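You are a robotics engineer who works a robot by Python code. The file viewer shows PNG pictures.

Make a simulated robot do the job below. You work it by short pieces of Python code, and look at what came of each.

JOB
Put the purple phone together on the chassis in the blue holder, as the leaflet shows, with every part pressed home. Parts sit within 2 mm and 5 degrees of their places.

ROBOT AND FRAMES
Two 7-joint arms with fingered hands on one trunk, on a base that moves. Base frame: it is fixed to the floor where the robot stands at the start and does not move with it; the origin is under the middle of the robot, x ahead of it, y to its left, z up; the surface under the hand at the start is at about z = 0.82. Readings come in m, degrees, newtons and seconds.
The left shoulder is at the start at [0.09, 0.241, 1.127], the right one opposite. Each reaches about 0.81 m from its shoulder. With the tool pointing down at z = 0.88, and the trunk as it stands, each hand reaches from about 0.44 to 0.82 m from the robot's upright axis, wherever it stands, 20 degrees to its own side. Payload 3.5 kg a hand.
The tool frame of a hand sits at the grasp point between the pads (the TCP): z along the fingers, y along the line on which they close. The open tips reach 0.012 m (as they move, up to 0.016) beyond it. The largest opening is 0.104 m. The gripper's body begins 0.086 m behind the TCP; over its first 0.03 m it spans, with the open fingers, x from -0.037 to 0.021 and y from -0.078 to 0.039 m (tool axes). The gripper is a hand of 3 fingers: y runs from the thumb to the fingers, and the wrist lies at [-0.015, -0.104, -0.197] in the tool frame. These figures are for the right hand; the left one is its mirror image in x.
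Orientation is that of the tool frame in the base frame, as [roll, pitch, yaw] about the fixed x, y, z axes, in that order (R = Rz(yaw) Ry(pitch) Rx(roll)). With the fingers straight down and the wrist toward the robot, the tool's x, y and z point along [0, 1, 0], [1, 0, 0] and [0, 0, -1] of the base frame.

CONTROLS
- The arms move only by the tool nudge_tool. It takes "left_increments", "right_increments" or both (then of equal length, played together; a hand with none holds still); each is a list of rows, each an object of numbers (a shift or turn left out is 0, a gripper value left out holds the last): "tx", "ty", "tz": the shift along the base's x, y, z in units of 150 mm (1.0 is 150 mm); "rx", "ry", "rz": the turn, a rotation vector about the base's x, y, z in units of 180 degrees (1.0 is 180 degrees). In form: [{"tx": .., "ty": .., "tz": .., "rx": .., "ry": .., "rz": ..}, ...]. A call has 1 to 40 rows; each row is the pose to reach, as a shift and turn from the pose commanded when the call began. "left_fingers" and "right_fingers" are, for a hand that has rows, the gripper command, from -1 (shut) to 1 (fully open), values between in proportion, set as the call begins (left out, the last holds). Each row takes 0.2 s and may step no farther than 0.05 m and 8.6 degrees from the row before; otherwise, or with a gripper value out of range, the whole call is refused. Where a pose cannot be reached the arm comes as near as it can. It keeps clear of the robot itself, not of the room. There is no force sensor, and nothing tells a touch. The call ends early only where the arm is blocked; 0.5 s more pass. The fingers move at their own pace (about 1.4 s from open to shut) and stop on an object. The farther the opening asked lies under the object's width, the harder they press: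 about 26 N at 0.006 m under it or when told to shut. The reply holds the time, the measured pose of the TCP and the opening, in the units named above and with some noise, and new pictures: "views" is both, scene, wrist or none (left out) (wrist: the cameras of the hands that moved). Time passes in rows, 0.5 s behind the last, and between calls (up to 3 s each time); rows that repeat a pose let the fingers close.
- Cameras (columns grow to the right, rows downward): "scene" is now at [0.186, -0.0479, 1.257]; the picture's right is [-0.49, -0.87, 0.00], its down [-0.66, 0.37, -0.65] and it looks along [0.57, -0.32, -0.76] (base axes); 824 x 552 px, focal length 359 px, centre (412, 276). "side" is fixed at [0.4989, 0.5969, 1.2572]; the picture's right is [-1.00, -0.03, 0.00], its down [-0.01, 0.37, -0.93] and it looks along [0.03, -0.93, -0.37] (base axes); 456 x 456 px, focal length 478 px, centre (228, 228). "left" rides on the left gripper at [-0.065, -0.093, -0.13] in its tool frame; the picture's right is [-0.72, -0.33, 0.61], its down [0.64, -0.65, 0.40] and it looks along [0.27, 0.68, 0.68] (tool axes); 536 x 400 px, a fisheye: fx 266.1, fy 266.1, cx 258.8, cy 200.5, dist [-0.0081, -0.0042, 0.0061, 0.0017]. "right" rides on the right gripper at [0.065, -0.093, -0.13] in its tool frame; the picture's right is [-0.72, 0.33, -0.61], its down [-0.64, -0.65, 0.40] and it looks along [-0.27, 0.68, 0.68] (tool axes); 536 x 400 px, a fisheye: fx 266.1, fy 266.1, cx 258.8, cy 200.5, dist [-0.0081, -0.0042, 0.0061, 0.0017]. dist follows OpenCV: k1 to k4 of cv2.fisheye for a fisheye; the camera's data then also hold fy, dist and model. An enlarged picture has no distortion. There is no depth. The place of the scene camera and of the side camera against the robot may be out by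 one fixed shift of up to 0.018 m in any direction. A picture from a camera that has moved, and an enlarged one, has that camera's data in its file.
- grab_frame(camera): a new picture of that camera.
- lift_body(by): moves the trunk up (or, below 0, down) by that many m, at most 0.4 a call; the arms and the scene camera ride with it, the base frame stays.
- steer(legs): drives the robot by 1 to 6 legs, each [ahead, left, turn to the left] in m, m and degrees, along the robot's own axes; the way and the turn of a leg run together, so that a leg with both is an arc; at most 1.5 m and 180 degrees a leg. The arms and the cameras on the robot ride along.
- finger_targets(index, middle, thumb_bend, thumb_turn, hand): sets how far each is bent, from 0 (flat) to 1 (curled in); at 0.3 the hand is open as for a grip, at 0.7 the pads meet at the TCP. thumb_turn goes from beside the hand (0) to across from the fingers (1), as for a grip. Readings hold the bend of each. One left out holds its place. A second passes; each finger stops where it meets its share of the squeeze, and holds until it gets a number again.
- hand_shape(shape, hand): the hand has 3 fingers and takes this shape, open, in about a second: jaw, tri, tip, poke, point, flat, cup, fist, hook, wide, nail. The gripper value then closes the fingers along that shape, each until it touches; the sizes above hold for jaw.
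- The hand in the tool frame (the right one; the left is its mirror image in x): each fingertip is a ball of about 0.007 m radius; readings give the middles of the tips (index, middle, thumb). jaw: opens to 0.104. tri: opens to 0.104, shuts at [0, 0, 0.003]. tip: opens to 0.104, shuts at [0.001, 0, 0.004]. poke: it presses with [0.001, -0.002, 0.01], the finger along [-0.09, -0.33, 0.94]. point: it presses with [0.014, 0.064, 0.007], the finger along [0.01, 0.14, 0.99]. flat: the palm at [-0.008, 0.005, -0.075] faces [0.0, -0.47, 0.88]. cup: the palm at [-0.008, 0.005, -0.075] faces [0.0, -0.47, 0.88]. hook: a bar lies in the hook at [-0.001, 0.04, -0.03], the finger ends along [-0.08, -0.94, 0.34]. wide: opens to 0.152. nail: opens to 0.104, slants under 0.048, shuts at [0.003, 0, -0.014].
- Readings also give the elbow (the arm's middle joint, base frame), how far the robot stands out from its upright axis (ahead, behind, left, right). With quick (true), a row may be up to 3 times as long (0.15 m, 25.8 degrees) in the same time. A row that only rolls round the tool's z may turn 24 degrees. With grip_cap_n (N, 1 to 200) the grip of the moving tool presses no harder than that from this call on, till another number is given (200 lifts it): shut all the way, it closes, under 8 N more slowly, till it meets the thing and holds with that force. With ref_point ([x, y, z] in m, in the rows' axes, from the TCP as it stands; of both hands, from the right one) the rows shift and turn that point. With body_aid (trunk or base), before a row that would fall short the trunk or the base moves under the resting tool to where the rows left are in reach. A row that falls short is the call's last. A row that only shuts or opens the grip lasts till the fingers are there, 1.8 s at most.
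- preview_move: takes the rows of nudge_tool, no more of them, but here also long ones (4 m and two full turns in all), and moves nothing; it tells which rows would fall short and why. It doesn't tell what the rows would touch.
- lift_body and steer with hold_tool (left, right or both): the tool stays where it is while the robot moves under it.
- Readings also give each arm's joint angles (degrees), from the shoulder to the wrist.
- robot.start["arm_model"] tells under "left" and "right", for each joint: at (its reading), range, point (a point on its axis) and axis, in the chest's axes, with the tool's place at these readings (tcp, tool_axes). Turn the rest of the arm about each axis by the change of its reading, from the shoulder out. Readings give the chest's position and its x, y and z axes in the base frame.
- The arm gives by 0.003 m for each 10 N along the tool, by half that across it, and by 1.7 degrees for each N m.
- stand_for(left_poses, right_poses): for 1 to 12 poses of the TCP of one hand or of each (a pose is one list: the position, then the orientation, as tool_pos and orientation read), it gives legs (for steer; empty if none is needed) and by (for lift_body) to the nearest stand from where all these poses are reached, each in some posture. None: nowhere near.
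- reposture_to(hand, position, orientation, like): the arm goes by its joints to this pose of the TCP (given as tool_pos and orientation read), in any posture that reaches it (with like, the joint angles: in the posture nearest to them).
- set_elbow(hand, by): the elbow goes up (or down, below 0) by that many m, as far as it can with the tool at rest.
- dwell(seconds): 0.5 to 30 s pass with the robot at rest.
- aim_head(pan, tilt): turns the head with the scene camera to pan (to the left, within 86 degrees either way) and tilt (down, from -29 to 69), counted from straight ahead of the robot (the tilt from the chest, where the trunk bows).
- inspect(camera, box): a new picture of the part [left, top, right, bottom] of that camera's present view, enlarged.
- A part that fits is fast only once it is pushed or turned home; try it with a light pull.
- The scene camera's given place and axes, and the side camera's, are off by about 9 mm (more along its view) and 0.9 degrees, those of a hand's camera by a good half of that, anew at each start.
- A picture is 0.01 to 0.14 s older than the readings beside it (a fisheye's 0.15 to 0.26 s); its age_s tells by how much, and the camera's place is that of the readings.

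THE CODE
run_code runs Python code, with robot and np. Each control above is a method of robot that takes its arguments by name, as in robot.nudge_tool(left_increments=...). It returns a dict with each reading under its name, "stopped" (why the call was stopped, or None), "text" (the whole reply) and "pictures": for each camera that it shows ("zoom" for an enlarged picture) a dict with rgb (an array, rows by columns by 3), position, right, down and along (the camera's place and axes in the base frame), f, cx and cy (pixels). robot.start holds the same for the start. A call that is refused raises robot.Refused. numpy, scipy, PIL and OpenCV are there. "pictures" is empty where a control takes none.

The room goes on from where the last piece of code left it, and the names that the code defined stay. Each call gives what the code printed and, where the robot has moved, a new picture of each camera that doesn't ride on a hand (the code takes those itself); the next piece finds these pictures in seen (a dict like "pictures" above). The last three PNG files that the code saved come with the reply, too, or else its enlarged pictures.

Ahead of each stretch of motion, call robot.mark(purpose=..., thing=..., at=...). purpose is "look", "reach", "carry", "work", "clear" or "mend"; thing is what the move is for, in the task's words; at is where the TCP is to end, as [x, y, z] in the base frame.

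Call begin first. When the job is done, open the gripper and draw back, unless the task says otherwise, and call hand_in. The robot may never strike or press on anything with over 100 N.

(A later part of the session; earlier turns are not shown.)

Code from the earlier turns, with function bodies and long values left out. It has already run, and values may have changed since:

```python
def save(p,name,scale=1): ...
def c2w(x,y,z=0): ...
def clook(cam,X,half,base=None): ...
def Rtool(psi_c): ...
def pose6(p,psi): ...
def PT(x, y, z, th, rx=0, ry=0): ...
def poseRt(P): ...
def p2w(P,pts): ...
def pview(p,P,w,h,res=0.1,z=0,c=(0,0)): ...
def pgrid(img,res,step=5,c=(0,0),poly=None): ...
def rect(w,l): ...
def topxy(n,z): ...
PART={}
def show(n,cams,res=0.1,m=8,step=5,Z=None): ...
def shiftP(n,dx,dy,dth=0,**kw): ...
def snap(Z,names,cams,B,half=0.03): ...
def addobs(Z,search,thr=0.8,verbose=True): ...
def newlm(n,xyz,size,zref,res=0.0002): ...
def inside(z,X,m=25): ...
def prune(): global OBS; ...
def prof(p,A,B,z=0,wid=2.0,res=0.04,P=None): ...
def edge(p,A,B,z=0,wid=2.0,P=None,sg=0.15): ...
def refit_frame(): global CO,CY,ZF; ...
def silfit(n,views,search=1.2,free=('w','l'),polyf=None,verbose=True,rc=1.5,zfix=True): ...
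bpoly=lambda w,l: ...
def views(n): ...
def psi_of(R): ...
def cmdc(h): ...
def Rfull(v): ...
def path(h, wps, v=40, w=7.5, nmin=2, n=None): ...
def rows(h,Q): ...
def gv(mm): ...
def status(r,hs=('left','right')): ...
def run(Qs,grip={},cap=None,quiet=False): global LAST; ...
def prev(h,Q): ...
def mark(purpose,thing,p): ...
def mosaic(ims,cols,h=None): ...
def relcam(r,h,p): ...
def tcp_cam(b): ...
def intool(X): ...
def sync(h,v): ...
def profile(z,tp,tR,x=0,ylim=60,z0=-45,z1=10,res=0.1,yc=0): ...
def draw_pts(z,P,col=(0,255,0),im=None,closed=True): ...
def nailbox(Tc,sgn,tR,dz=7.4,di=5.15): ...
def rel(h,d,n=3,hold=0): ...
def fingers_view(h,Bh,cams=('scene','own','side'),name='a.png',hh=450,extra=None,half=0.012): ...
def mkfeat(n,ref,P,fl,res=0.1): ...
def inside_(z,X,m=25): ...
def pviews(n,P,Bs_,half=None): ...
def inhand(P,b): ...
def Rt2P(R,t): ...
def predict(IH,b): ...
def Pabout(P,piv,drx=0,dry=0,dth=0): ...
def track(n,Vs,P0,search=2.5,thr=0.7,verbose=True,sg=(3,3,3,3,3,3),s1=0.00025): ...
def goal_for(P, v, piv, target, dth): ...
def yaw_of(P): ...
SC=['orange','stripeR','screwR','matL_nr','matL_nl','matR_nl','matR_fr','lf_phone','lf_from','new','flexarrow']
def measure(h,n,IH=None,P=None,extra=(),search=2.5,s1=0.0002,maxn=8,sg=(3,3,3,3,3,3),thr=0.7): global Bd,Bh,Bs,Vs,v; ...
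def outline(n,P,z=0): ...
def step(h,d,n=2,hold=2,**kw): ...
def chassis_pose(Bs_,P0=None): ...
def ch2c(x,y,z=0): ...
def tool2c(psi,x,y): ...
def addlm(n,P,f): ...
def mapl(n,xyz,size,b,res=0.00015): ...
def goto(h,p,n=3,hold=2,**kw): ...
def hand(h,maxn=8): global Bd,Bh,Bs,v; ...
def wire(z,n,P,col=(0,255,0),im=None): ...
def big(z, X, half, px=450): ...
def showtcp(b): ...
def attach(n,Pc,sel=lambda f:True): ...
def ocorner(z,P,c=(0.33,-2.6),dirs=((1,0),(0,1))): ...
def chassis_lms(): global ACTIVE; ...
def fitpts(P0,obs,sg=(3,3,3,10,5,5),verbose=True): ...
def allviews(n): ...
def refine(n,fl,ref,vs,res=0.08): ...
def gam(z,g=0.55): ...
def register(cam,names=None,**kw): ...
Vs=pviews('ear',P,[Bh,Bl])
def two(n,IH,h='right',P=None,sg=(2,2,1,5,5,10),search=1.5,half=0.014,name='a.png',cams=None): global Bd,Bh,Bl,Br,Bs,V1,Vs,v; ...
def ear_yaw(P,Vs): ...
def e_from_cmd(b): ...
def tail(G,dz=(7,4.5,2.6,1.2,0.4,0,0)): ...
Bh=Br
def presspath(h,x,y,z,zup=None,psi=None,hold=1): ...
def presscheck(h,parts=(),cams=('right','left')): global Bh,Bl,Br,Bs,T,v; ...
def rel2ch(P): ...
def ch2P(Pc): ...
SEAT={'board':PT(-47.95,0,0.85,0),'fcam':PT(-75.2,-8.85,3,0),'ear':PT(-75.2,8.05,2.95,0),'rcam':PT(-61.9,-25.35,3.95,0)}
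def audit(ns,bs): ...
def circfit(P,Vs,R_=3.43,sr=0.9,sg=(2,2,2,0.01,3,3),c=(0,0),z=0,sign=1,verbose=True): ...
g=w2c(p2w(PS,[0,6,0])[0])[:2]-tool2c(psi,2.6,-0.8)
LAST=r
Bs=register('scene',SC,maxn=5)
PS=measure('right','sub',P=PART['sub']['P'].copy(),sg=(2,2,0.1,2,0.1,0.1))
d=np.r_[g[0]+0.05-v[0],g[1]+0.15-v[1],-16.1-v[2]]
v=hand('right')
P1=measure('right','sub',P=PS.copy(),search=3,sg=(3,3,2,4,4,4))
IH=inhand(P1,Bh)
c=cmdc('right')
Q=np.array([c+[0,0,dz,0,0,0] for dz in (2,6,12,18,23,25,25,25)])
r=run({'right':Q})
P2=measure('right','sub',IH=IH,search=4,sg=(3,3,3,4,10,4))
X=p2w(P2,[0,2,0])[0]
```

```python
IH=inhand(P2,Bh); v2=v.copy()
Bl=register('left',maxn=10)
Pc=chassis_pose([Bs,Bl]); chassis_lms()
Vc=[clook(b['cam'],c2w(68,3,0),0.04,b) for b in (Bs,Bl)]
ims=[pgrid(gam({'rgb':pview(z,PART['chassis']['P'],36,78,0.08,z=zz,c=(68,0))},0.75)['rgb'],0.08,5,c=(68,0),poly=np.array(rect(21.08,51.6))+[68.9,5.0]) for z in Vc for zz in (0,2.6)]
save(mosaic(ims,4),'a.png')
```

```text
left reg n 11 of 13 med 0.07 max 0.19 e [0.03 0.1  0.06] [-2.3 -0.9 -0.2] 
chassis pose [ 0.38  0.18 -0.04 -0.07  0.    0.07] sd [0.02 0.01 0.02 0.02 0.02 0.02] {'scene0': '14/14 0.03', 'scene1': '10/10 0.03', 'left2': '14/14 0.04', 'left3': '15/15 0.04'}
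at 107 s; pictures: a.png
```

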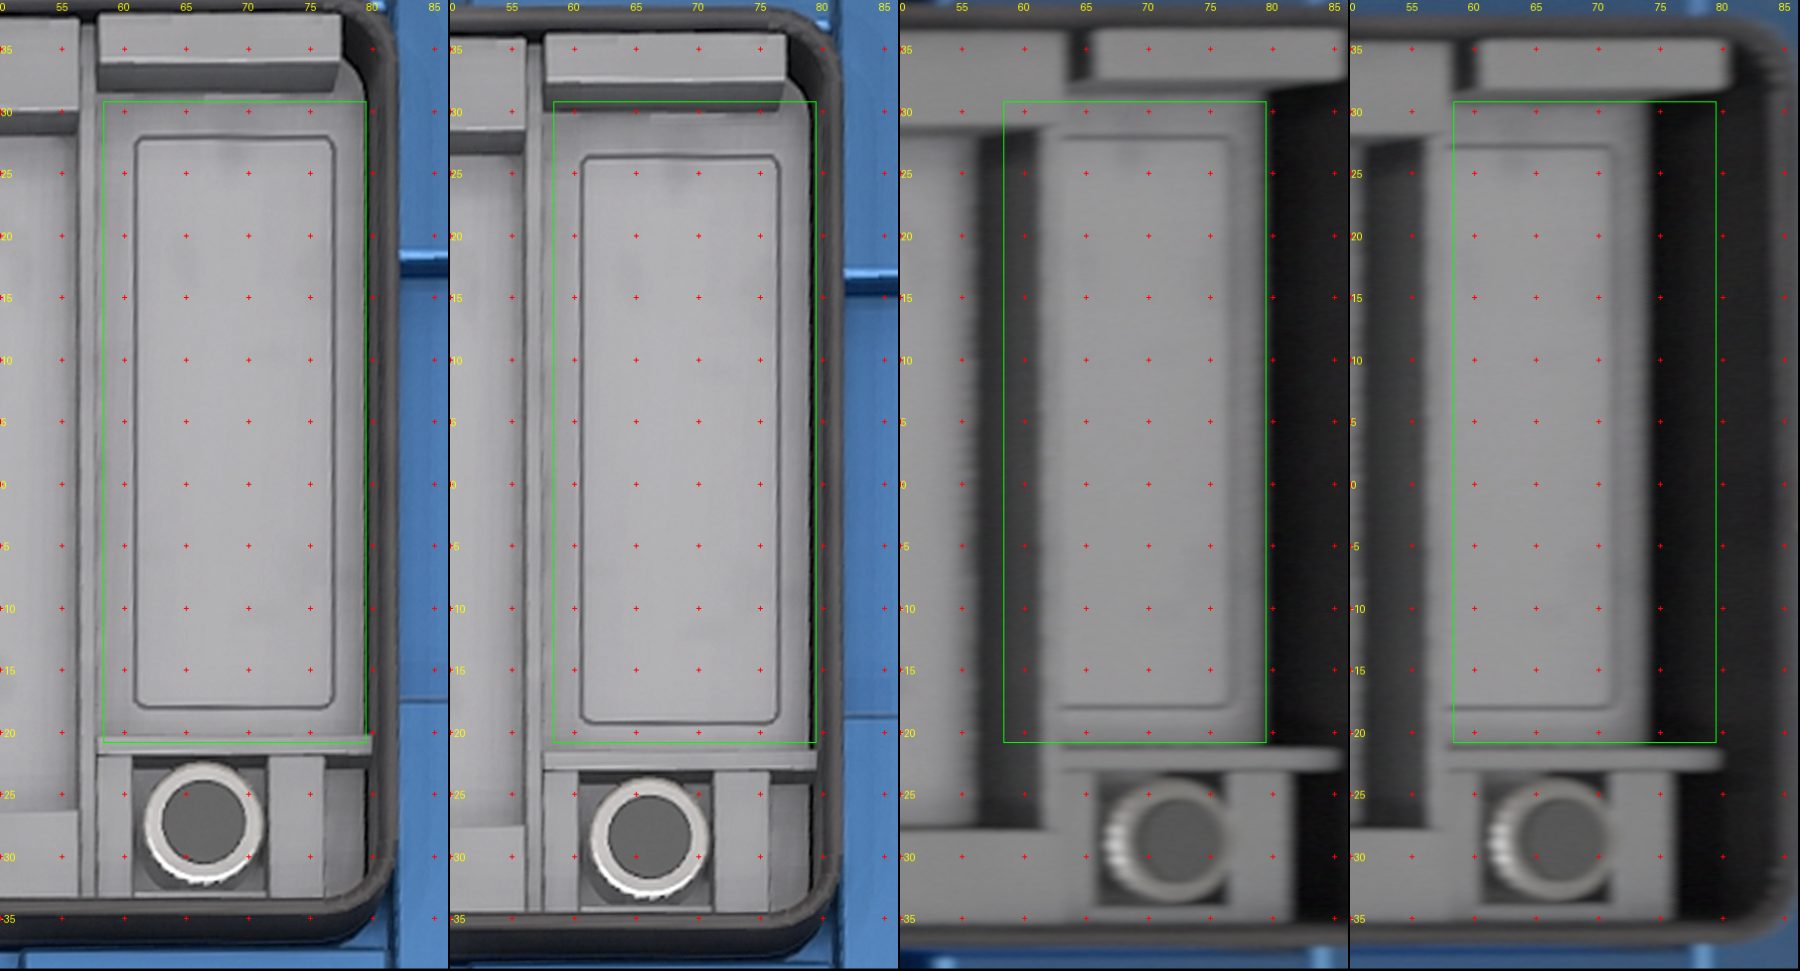

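```python
TG=ch2c(68.55,5.0); print(TG)
dth=PART['chassis']['P'][3]-yaw_of(P2)
Gt=goal_for(P2,v2,[0,0,0],[TG[0],TG[1],9.5],dth); print(Gt)
G=Gt-np.array([-0.8,0,1.0,-0.1])
Q=np.r_[path('right',[[215,105,24,186],[G[0]+2,G[1]+1,G[2]+11,G[3]]],v=36),tail(G)]
print(len(Q)); r=run({'right':Q})
P3=two('sub',IH,'right',half=0.032,cams=('right','left','scene'),search=2.5,sg=(2,2,2,3,3,3)); print('rel',rel2ch(P3).round(2))
```

```text
[68.9382  5.0916 -0.1316]
[ 67.5978  14.8357   3.3799 177.9794]
17
right tcp [68.4 15.1 -0.1] psi 178.4 cmd [ 68.4  14.8   2.4 178.1   0.    0. ] w 15.5 tips [[3.6, 15.1, -13.0], [-8.5, -3.2, -56.9], [3.2, -17.0, -14.8]] bend [0.73, 1.0, 0.5, 1.0] q [87.0, 38.0, -90.0, 107.0, 90.0, -50.0, -23.0]
t 110.1 stopped None chest [0.1148, -0.1375, 1.1313]
right tcp by camera [ 67.17  15.59   3.38 178.31   0.13  -0.23] minus cmd [-1.23  0.76  1.    0.23  0.13 -0.23]
predicted [68.56  5.85  9.49  0.25  1.36 -0.68]
sub pose [68.69  5.84  8.75  0.5   3.71  1.14] sd [0.03 0.04 0.06 0.14 0.25 0.45] {'right0': '7/11 0.23', 'left1': '4/5 0.11', 'scene2': '12/15 0.19'}
rel [68.29  5.75  8.89  0.57  3.71  1.07]
at 110 s; pictures: scene, side, a.png
```

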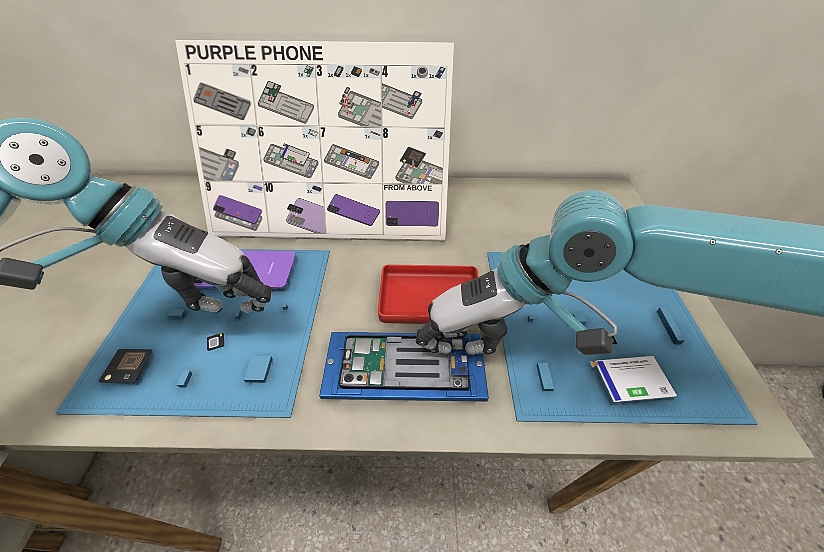

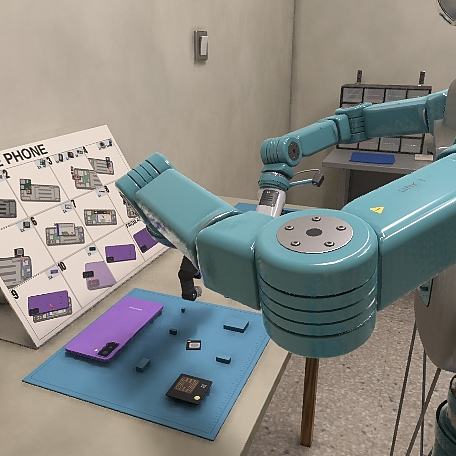

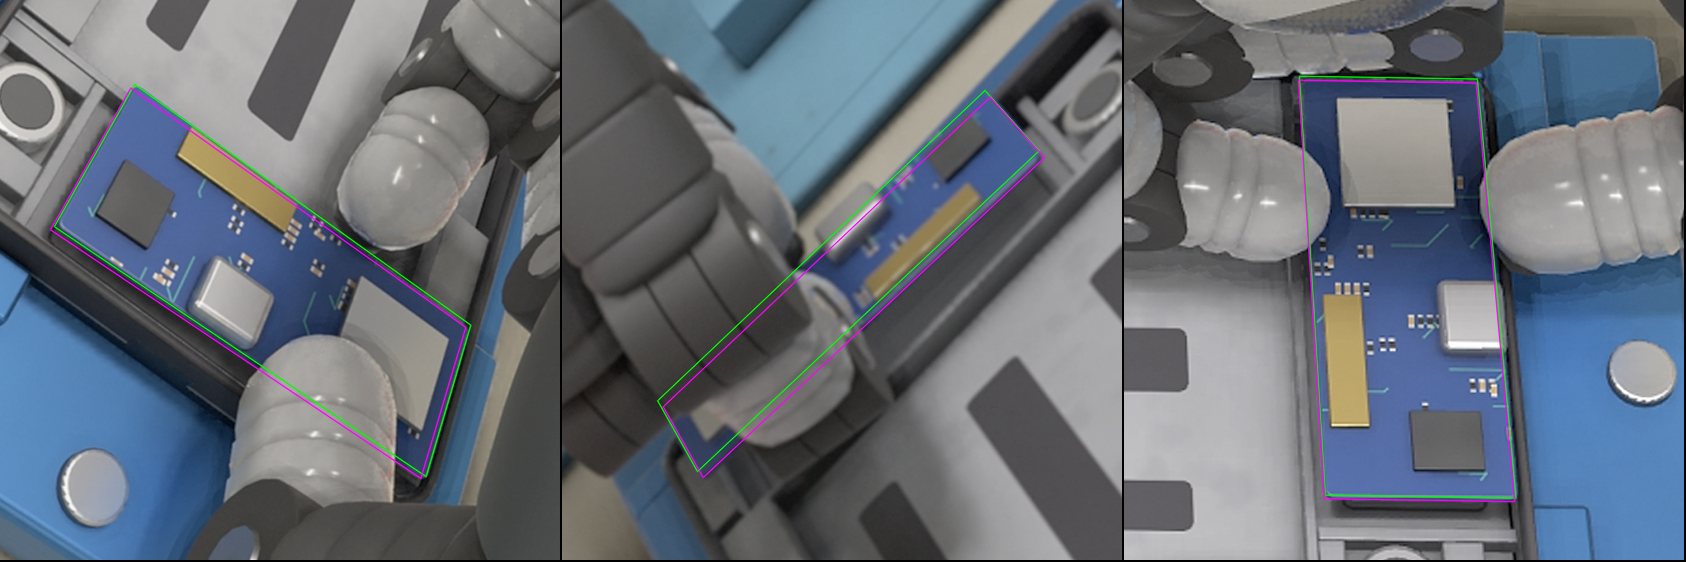

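```python
Br=register('right',maxn=12); Bl=register('left',maxn=12); Bs=register('scene',SC,maxn=5)
print(Br.keys())
Vr,Vl,Vsc=pviews('sub',P3,[Br,Bl,Bs])
for vs_ in ([Vr,Vsc],[Vl,Vsc],[Vr,Vl]):
    Pq,ob=track('sub',vs_,P3,search=1.2,sg=(2,2,2,3,3,3)); print(rel2ch(Pq).round(2))
for b in (Br,Bs):
    Vc=[clook(b['cam'],c2w(x,0,0),0.042,b) for x in (-48,48)]
    track('chassis',Vc,PART['chassis']['P'],search=2,sg=(2,2,0.03,1,0.02,0.02),thr=0.8)
ims=[pgrid(gam({'rgb':pview(z,P3,30,62,0.07)},0.75)['rgb'],0.07,5,poly=np.array(rect(21.08,51.6))) for z in (Vr,Vsc,Vl)]
save(mosaic(ims,3),'a.png')
print([(f['p'].round(1).tolist(),f['size']*1000) for f in PART['sub']['F']])
```

```text
right reg n 12 of 20 med 0.05 max 0.16 e [-0.06 -0.02 -0.  ] [ 0.6 -1.5 -0.3] 
left reg n 13 of 16 med 0.06 max 0.19 e [0.07 0.06 0.06] [-2.1 -0.7 -0.2] 
scene reg n 5 of 6 med 0.05 max 0.11 e [0.01 0.01 0.  ] [ 1.4 -0.9  0.9] 
dict_keys(['position', 'right', 'down', 'along', 'f', 'cx', 'cy', 'fy', 'dist', 'model', 'age_s', 'rgb', 'cam', 'ok', 'Z'])
sub pose [68.75  5.6   8.93  0.14  2.96  0.43] sd [0.03 0.05 0.09 0.14 0.29 0.65] {'right0': '2/12 0.42', 'scene1': '15/15 0.07'}
[68.35  5.51  9.06  0.21  2.96  0.36]
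sub pose [68.84  5.85  8.41  0.05  2.7  -0.29] sd [0.03 0.04 0.07 0.15 0.29 0.51] {'left0': '5/6 0.15', 'scene1': '15/15 0.06'}
[68.44  5.76  8.54  0.13  2.7  -0.36]
sub pose [68.47  5.99  8.84  0.29  3.41  0.05] sd [0.05 0.03 0.05 0.18 0.21 0.49] {'right0': '11/13 0.11', 'left1': '5/6 0.12'}
[68.07  5.89  8.97  0.36  3.4  -0.02]
chassis pose [ 0.33  0.2  -0.04 -0.03  0.    0.08] sd [0.05 0.03 0.03 0.04 0.02 0.02] {'right0': '12/12 0.09', 'right1': '10/10 0.13'}
chassis pose [ 0.39  0.15 -0.04 -0.08  0.    0.07] sd [0.02 0.03 0.03 0.04 0.02 0.02] {'scene0': '14/14 0.04', 'scene1': '5/5 0.03'}
[([-4.3, 3.8, 0.0], 3.4), ([-9.0, 2.3, 0.0], 2.6), ([-2.4, -7.8, 0.0], 3.0), ([1.3, -4.8, 0.0], 3.2), ([8.0, -12.5, 0.0], 3.6), ([2.5, 5.3, 0.0], 5.0), ([-5.0, 22.0, 0.5], 4.5), ([5.0, 22.0, 0.5], 4.0), ([-4.5, 9.5, 0.4], 4.5), ([-7.0, -16.5, 0.5], 4.5), ([-7.0, -2.0, 0.4], 4.5), ([0.5, -21.7, 0.6], 4.0), ([6.5, -21.7, 0.6], 4.0), ([0.5, -16.5, 0.6], 4.0), ([6.5, -16.5, 0.6], 4.0)]
at 110 s; pictures: a.png
```

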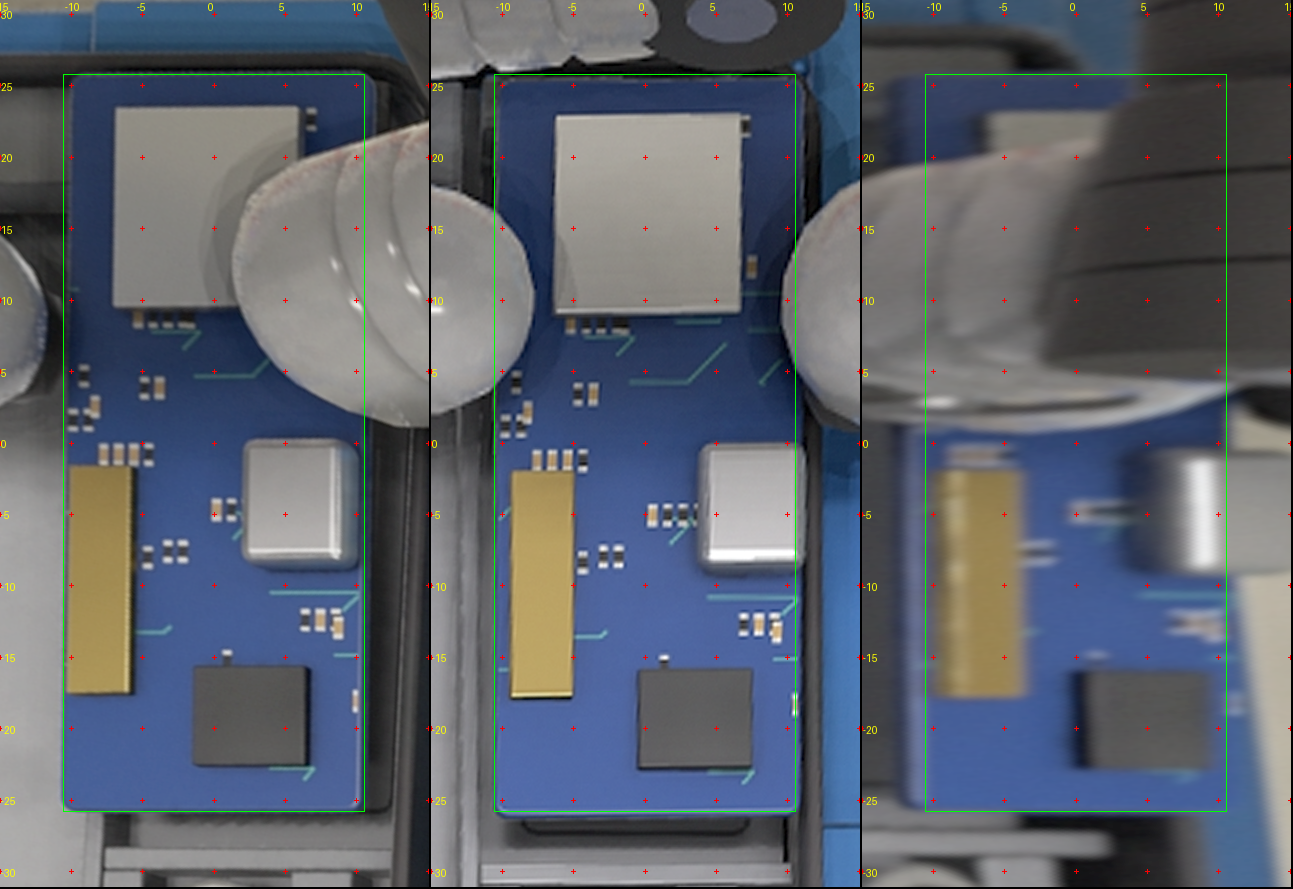

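```python
P3=ch2P(np.array([68.35,5.7,8.7,0.2,3.0,0.1])); IH=inhand(P3,Br)
c=cmdc('right'); d=np.array([0.15,-0.7,-3.3,-0.2,0,0])
Q=np.array([c+d*np.array([a,a,b,a,0,0]) for a,b in ((0.5,0.1),(1,0.35),(1,0.7),(1,0.92),(1,1),(1,1),(1,1))])
r=run({'right':Q},quiet=True)
P4=two('sub',IH,'right',half=0.032,cams=('right','left','scene'),search=1.5,sg=(2,2,2,3,3,3)); print('rel',rel2ch(P4).round(2))
for vs_ in ([Vs[0],Vs[2]],[Vs[1],Vs[2]]):
    Pq,ob=track('sub',vs_,P4,search=1.2,sg=(2,2,2,3,3,3)); print(rel2ch(Pq).round(2))
```

```text
right tcp by camera [ 67.47  15.69  -0.45 177.79   0.1   -0.25] minus cmd [-1.08  1.55  0.47 -0.09  0.1  -0.25]
predicted [68.96  5.87  4.74 -0.39  2.98  0.16]
sub pose [68.83  6.06  5.08 -0.28  3.29  0.18] sd [0.02 0.03 0.04 0.11 0.18 0.39] {'right0': '10/12 0.16', 'left1': '5/6 0.08', 'scene2': '15/15 0.05'}
rel [68.44  5.97  5.21 -0.21  3.29  0.11]
sub pose [68.84  6.03  5.16 -0.35  3.37 -0.39] sd [0.03 0.04 0.06 0.12 0.22 0.47] {'right0': '11/13 0.14', 'scene1': '15/15 0.05'}
[68.44  5.93  5.29 -0.28  3.37 -0.46]
sub pose [68.84  6.06  5.05 -0.33  3.12  0.38] sd [0.03 0.03 0.06 0.15 0.23 0.48] {'left0': '5/6 0.08', 'scene1': '15/15 0.04'}
[68.45  5.97  5.18 -0.26  3.12  0.31]
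at 112 s; pictures: scene, side, a.png
```

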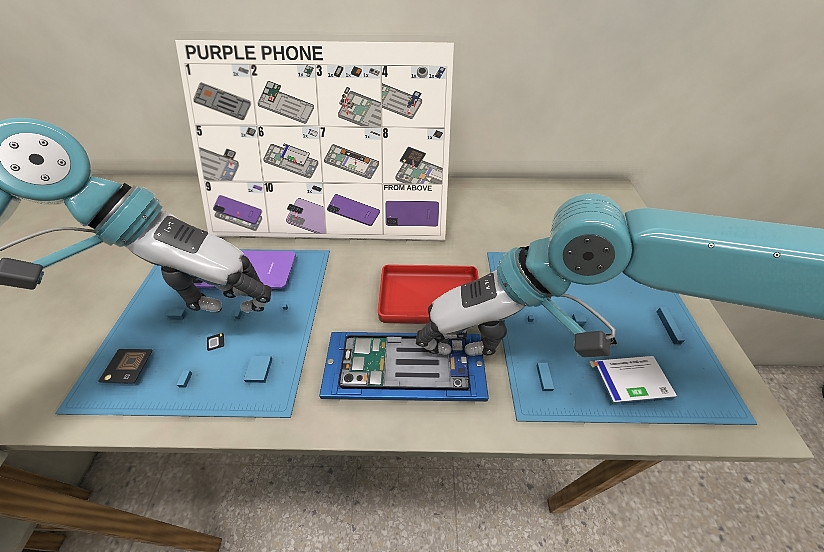

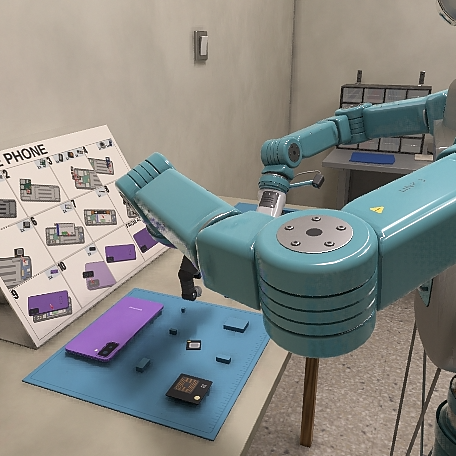

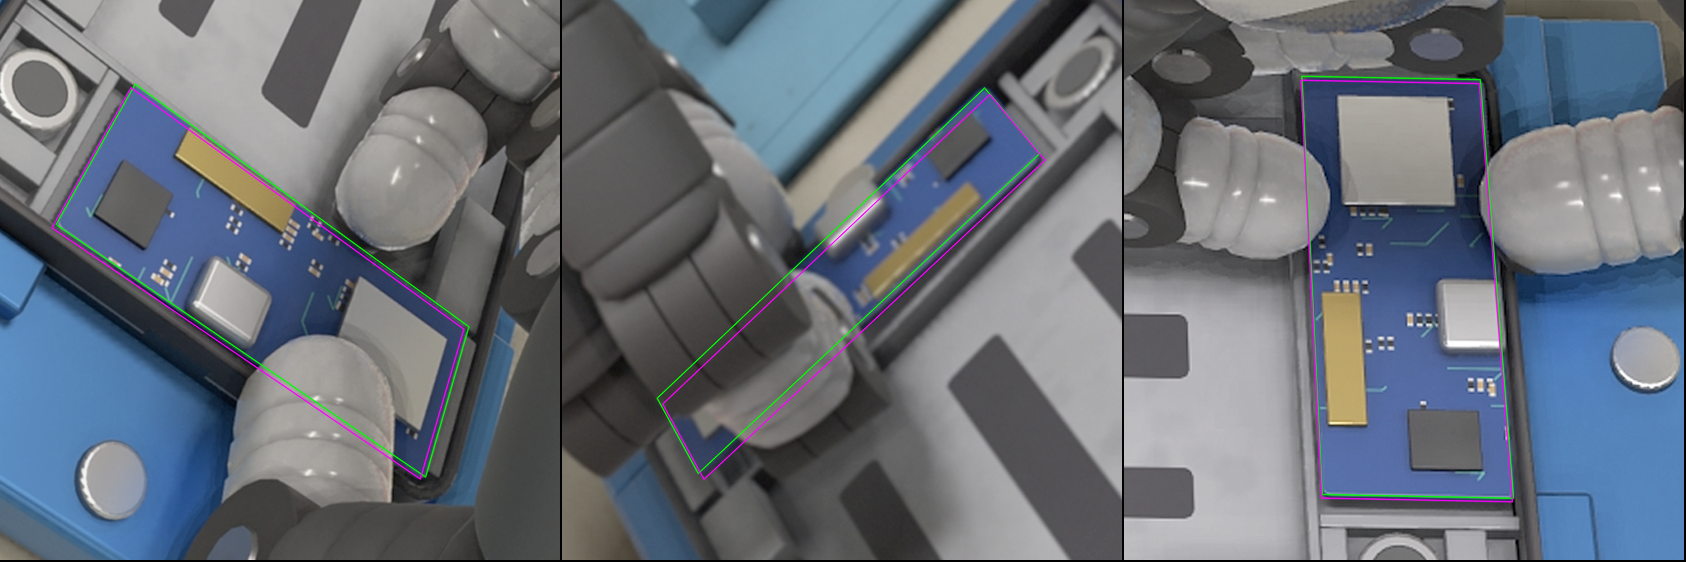

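```python
IH=inhand(P4,Br)
r=step('right',[0.1,-0.95,0,0.15],n=2,hold=2)
P4=two('sub',IH,'right',half=0.032,cams=('right','left','scene'),search=1.5,sg=(2,2,2,3,3,3)); print('rel',rel2ch(P4).round(2))
for vs_ in ([Vs[0],Vs[2]],[Vs[1],Vs[2]]):
    Pq,ob=track('sub',vs_,P4,search=1.2,sg=(2,2,2,3,3,3)); print(rel2ch(Pq).round(2))
```

```text
right tcp by camera [ 67.91  14.79  -0.32 177.81   0.11  -0.24] minus cmd [-0.74  1.6   0.6  -0.22  0.11 -0.24]
predicted [69.28  5.16  5.22 -0.26  3.3   0.19]
sub pose [69.21  5.08  5.18 -0.51  3.31  0.11] sd [0.03 0.03 0.04 0.12 0.19 0.39] {'right0': '10/12 0.18', 'left1': '5/5 0.07', 'scene2': '15/15 0.07'}
rel [68.81  4.99  5.31 -0.44  3.31  0.04]
sub pose [69.22  5.01  5.33 -0.66  3.39 -0.74] sd [0.03 0.04 0.06 0.12 0.23 0.47] {'right0': '10/12 0.18', 'scene1': '15/15 0.05'}
[68.82  4.91  5.46 -0.59  3.39 -0.82]
sub pose [69.25  5.13  5.09 -0.66  3.21 -0.05] sd [0.03 0.03 0.06 0.15 0.24 0.5 ] {'left0': '5/6 0.09', 'scene1': '15/15 0.05'}
[68.86  5.04  5.22 -0.59  3.21 -0.13]
at 113 s; pictures: scene, side, a.png
```

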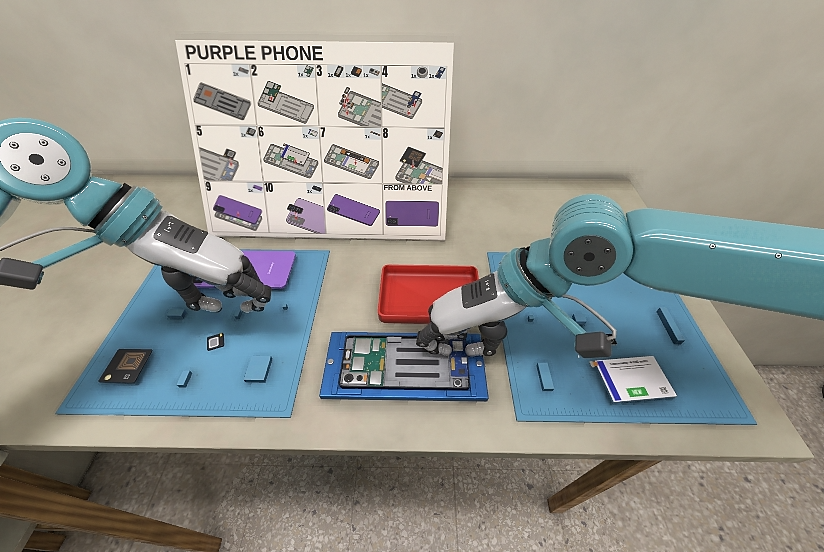

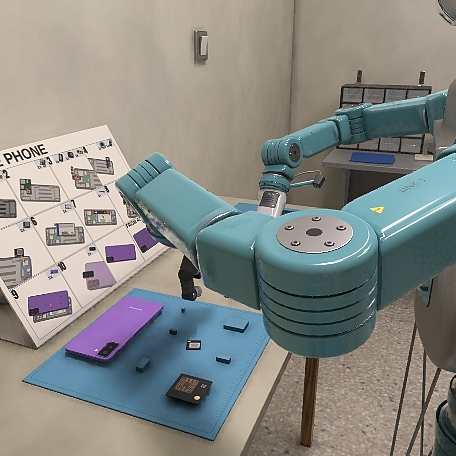

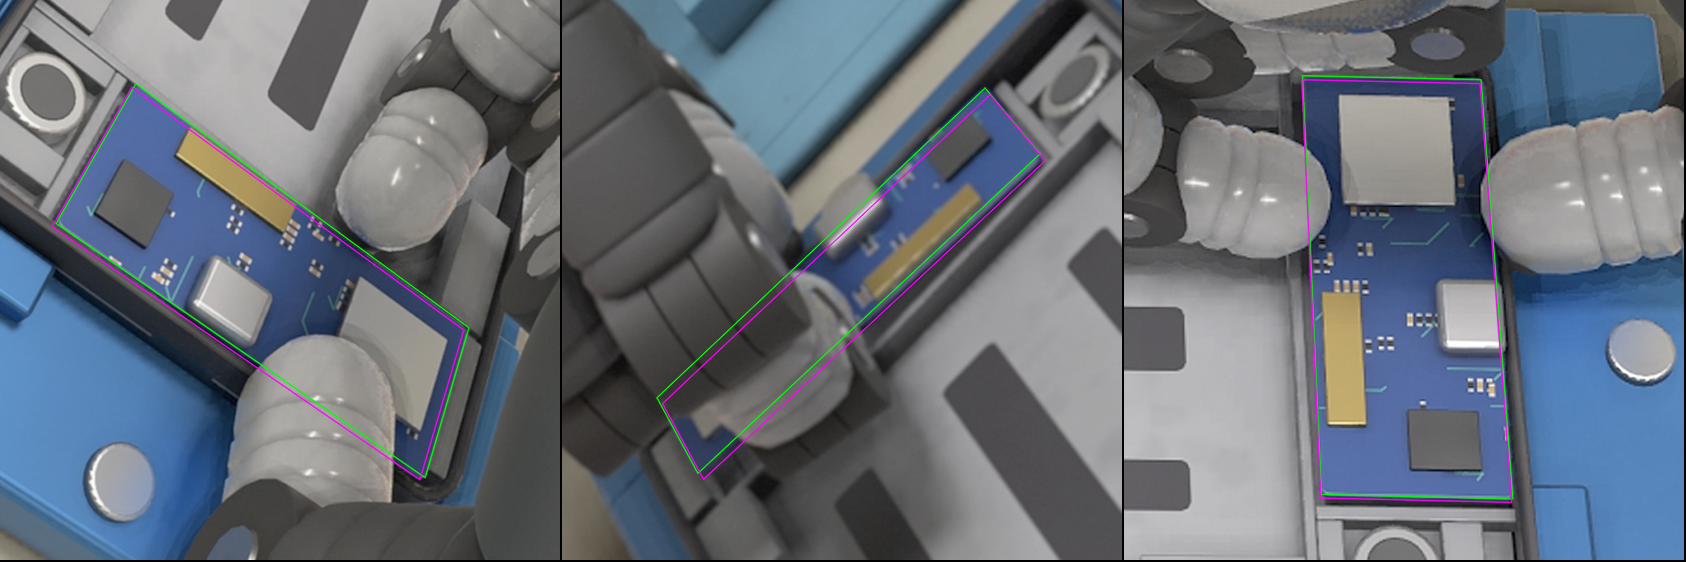

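```python
IH=inhand(P4,Br)
r=step('right',[-0.3,0,-0.3,0.45],n=2,hold=2)
P4=two('sub',IH,'right',half=0.032,cams=('right','left','scene'),search=1.5,sg=(2,2,2,3,3,3)); print('rel',rel2ch(P4).round(2))
for vs_ in ([Vs[0],Vs[2]],[Vs[1],Vs[2]]):
    Pq,ob=track('sub',vs_,P4,search=1.2,sg=(2,2,2,3,3,3)); print(rel2ch(Pq).round(2))
```

```text
right tcp by camera [ 67.72  14.04  -0.9  178.31   0.12  -0.22] minus cmd [-0.63  0.85  0.32 -0.17  0.12 -0.22]
predicted [69.1   4.34  4.6  -0.02  3.32  0.14]
sub pose [69.16  4.37  4.7   0.14  3.2  -0.04] sd [0.03 0.03 0.04 0.12 0.19 0.4 ] {'right0': '9/12 0.18', 'left1': '5/5 0.06', 'scene2': '15/15 0.07'}
rel [68.76  4.27  4.84  0.21  3.2  -0.11]
sub pose [69.17  4.29  4.86 -0.    3.31 -0.96] sd [0.03 0.04 0.06 0.12 0.23 0.47] {'right0': '10/12 0.19', 'scene1': '15/15 0.05'}
[68.78  4.2   5.    0.07  3.31 -1.03]
sub pose [69.2   4.42  4.61 -0.01  3.11 -0.16] sd [0.03 0.03 0.06 0.15 0.23 0.5 ] {'left0': '5/6 0.06', 'scene1': '15/15 0.05'}
[68.8   4.33  4.75  0.07  3.11 -0.23]
at 113 s; pictures: scene, side, a.png
```

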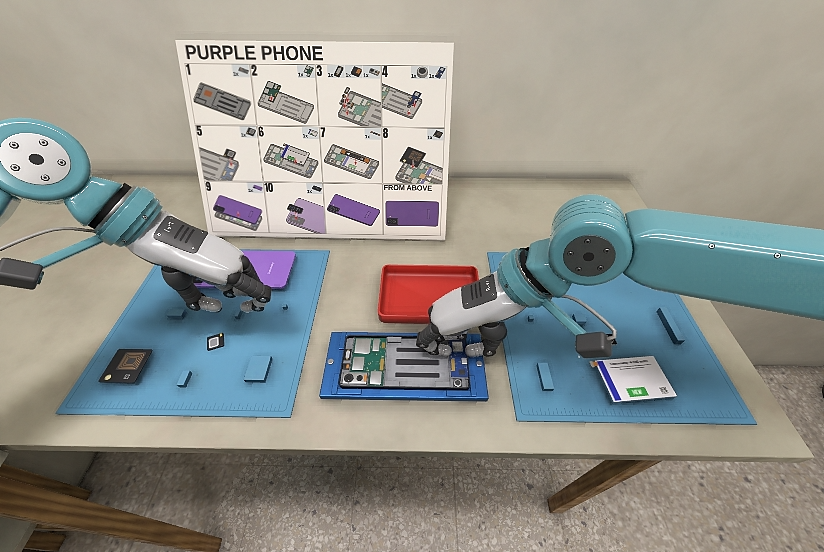

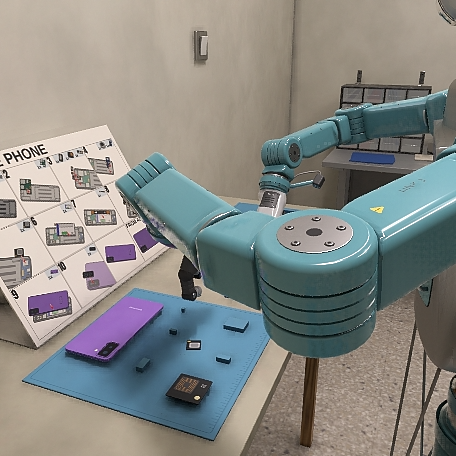

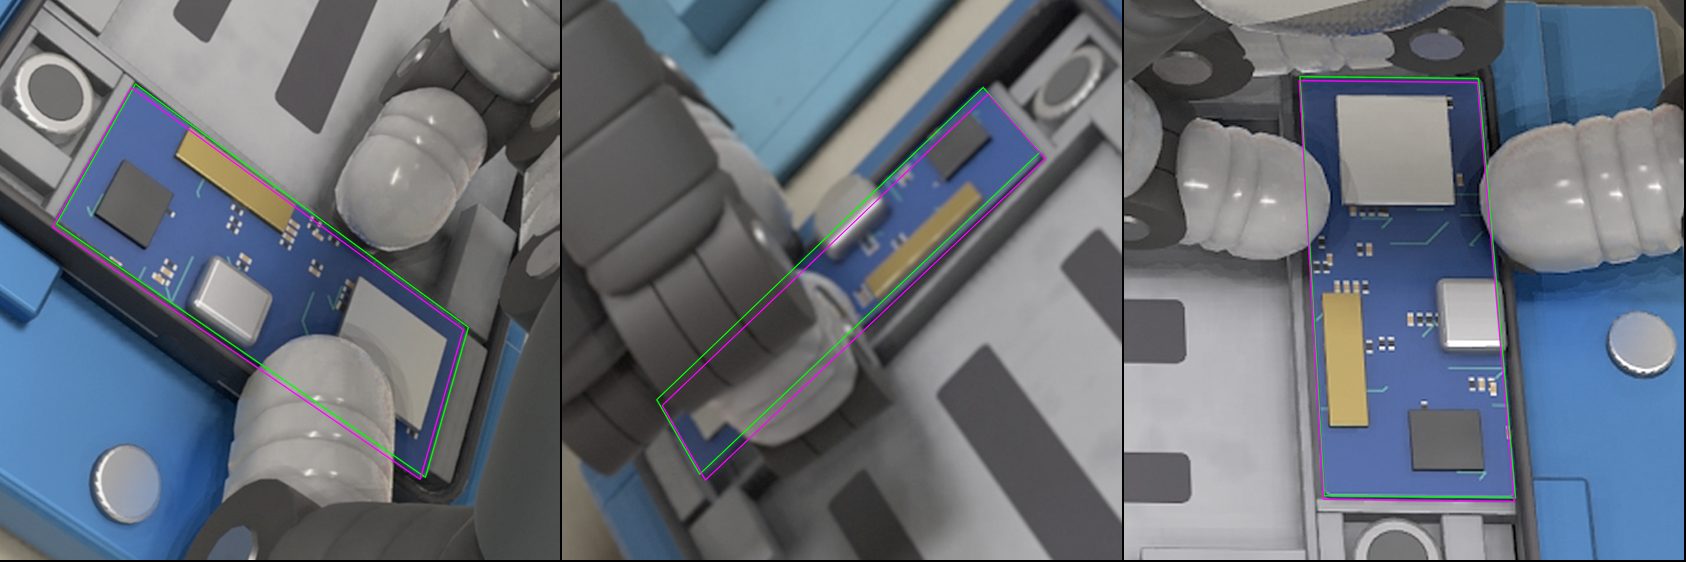

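```python
IH=inhand(P4,Br)
r=step('right',[0,0.6,0],n=1,hold=2)
P4=two('sub',IH,'right',half=0.032,cams=('right','left','scene'),search=1.5,sg=(2,2,2,3,3,3)); print('rel',rel2ch(P4).round(2))
for vs_ in ([Vs[0],Vs[2]],[Vs[1],Vs[2]]):
    Pq,ob=track('sub',vs_,P4,search=1.2,sg=(2,2,2,3,3,3)); print(rel2ch(Pq).round(2))
```

```text
right tcp by camera [ 67.71  14.34  -0.74 178.31   0.11  -0.24] minus cmd [-0.64  0.55  0.48 -0.17  0.11 -0.24]
predicted [69.15  4.67  4.86  0.14  3.19 -0.07]
sub pose [69.08  4.68  4.74  0.14  3.54 -0.14] sd [0.02 0.03 0.04 0.12 0.18 0.39] {'right0': '10/12 0.17', 'left1': '5/6 0.09', 'scene2': '15/15 0.06'}
rel [68.69  4.59  4.87  0.21  3.54 -0.21]
sub pose [69.09  4.62  4.85  0.02  3.58 -0.84] sd [0.03 0.04 0.06 0.12 0.22 0.47] {'right0': '10/12 0.17', 'scene1': '15/15 0.05'}
[68.7   4.53  4.98  0.09  3.58 -0.91]
sub pose [69.12  4.73  4.64 -0.02  3.44 -0.42] sd [0.03 0.03 0.06 0.15 0.25 0.51] {'left0': '6/7 0.13', 'scene1': '15/15 0.04'}
[68.73  4.64  4.77  0.05  3.44 -0.49]
at 114 s; pictures: scene, side, a.png
```

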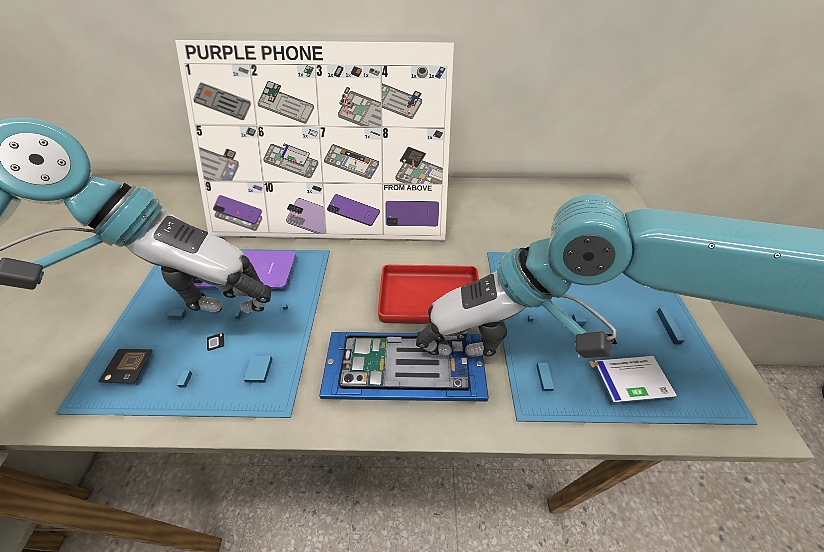

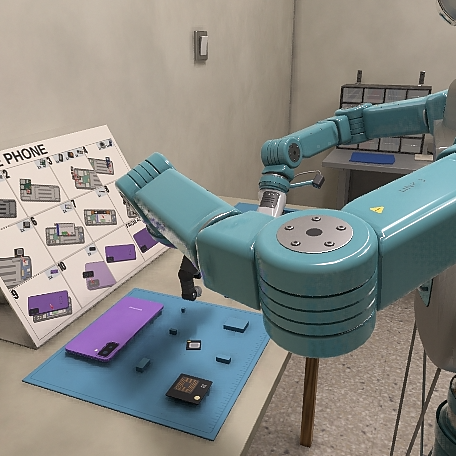

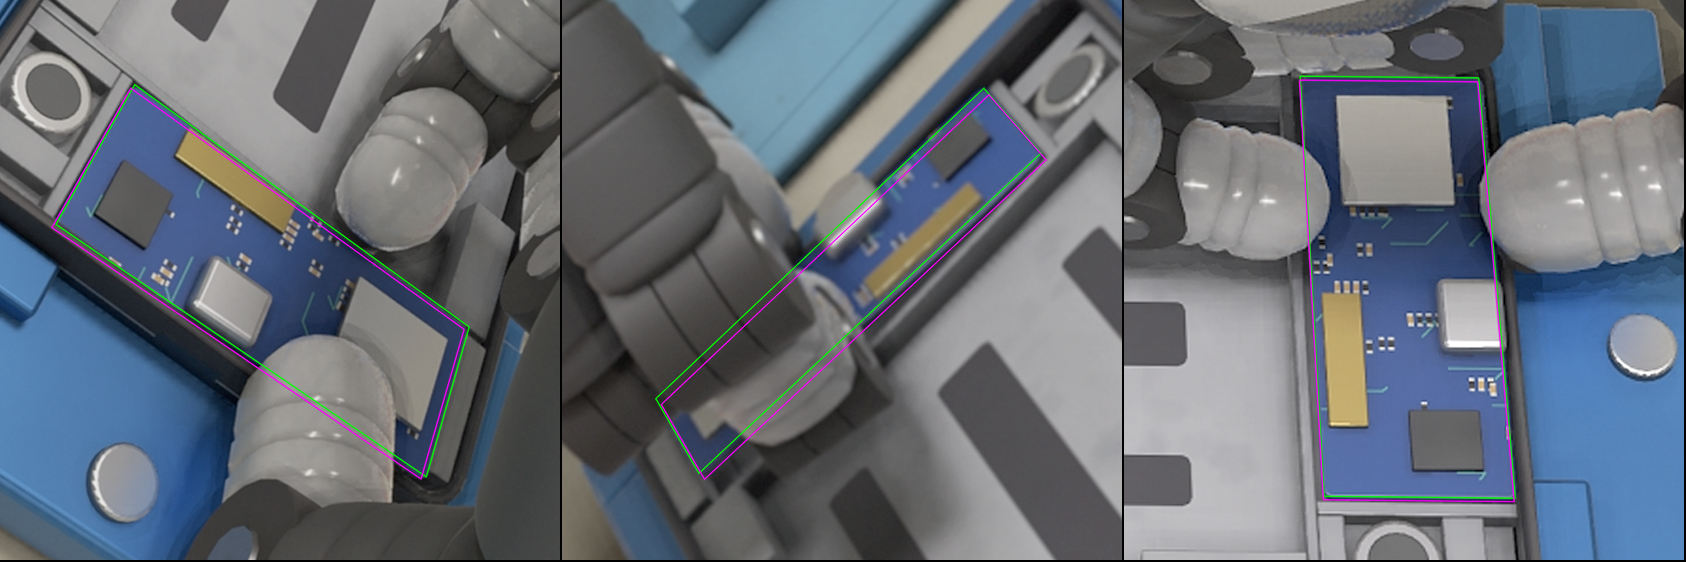

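```python
mark('clear','sub board',[68,14,30])
r=step('right',[0,0,0],n=1,hold=3,grip={'right':23},cap=200)
SEAT['sub']=np.array([68.9,5.0,1.0,0,0,0])
P5=two('sub',IH,'right',P=ch2P(SEAT['sub']),half=0.032,cams=('right','left','scene'),search=3,sg=(2,2,2,3,3,3)); print('rel',rel2ch(P5).round(2))
```

```text
right tcp by camera [ 67.72  14.34  -0.76 178.3    0.11  -0.25] minus cmd [-0.63  0.56  0.46 -0.18  0.11 -0.25]
sub pose [68.86  5.05  0.71 -0.21 -0.03  0.82] sd [0.02 0.03 0.04 0.12 0.2  0.42] {'right0': '10/12 0.20', 'left1': '4/4 0.07', 'scene2': '15/15 0.07'}
rel [68.47  4.96  0.84 -0.14 -0.03  0.75]
at 116 s; pictures: scene, side, a.png
```

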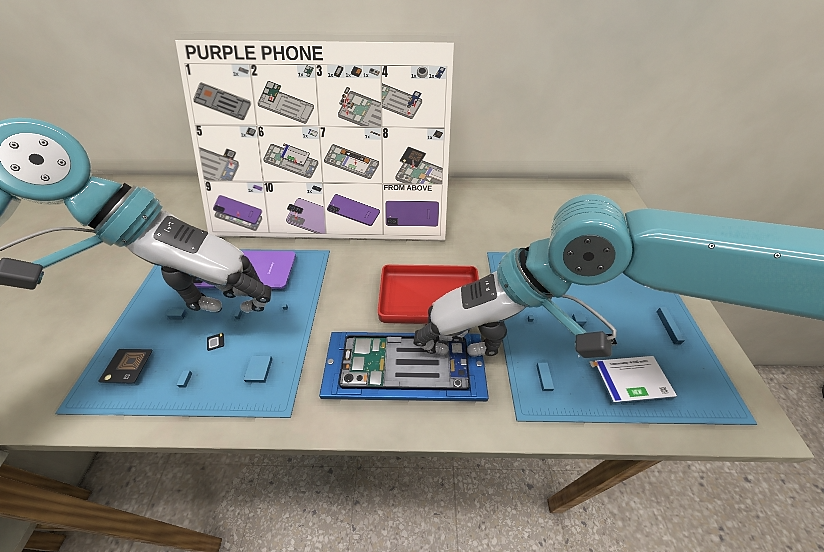

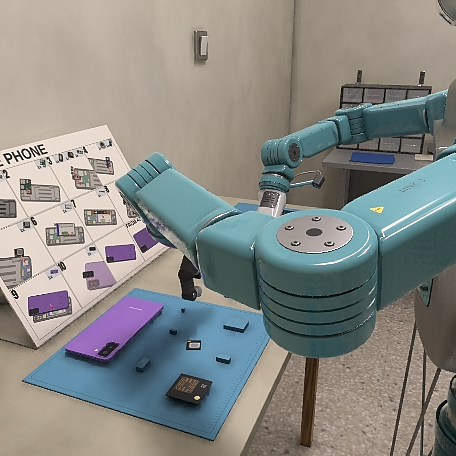

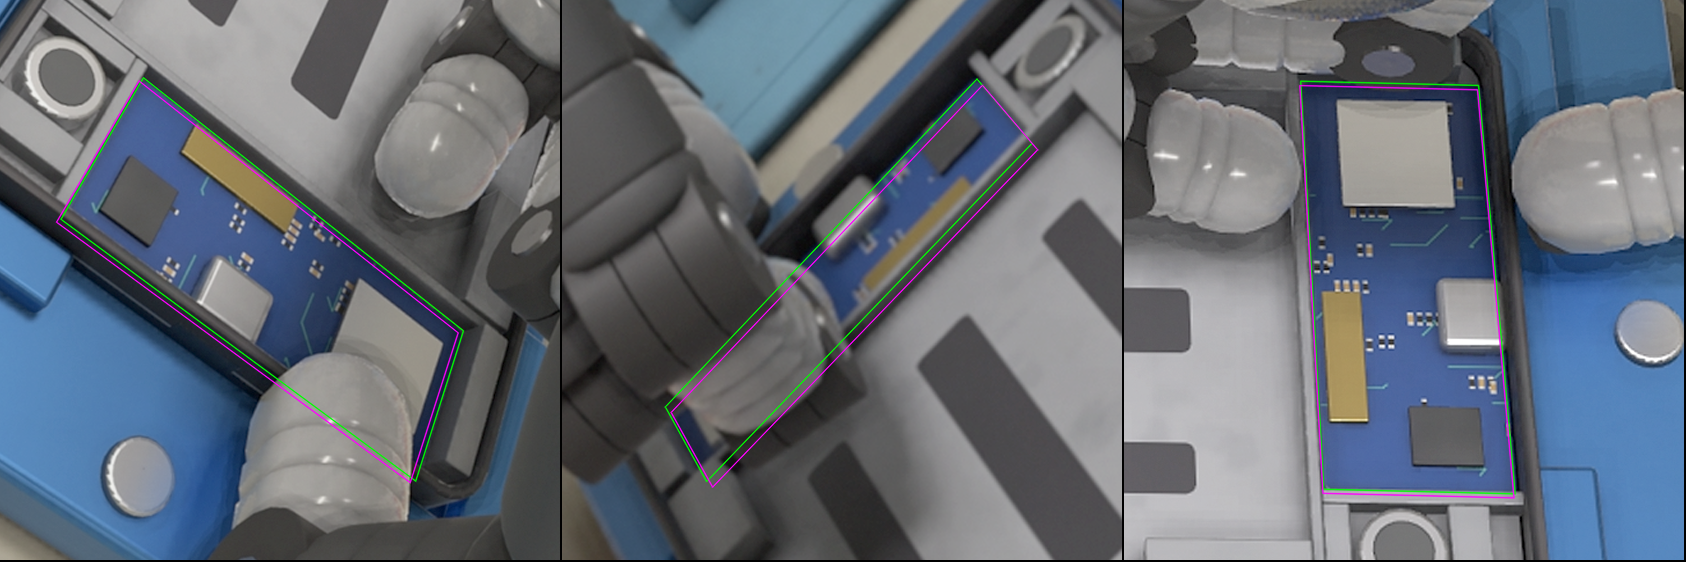

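```python
PSUB=P5.copy()
t=ch2c(67.5,6.5); o=tool2c(180,2.7,0.5); tx,ty=t[0]-o[0],t[1]-o[1]; print(tx,ty)
c=cmdc('right')
Q=path('right',[[c[0],c[1],10,c[3]],[tx+0.6,ty-0.4,29,180]],v=14)
r=run({'right':Q},quiet=True)
LAST=robot.hand_shape(shape='poke',hand='right')
mark('work','sub board',[tx,ty,11])
Q=np.array([[tx+0.6,ty-0.4,z,180,0,0] for z in (25,20,16.5,15,14.5,14.5,14.5)])
r=run({'right':Q})
presscheck('right',cams=('right','left','scene'))
```

```text
68.39012410231547 9.29294230456377
right tcp [68.9  9.5 13.4] psi 179.8 cmd [ 69.    8.9  14.5 180.    0.    0. ] w 0.0 tips [[3.0, -0.4, 2.9], [-8.5, -3.5, -47.9], [6.0, -3.0, -41.4]] bend [0.71, 0.93, 1.0, 1.0] q [87.0, 39.0, -89.0, 109.0, 91.0, -52.0, -24.0]
t 120.2 stopped None chest [0.1148, -0.1375, 1.1313]
right tcp by camera [ 68.45   9.1   15.59 179.83   0.14  -0.22] minus cmd [-0.54  0.21  1.09 -0.17  0.14 -0.22]
tip [68.9  6.1 12.7]
at 120 s; pictures: scene, side, a.png
```

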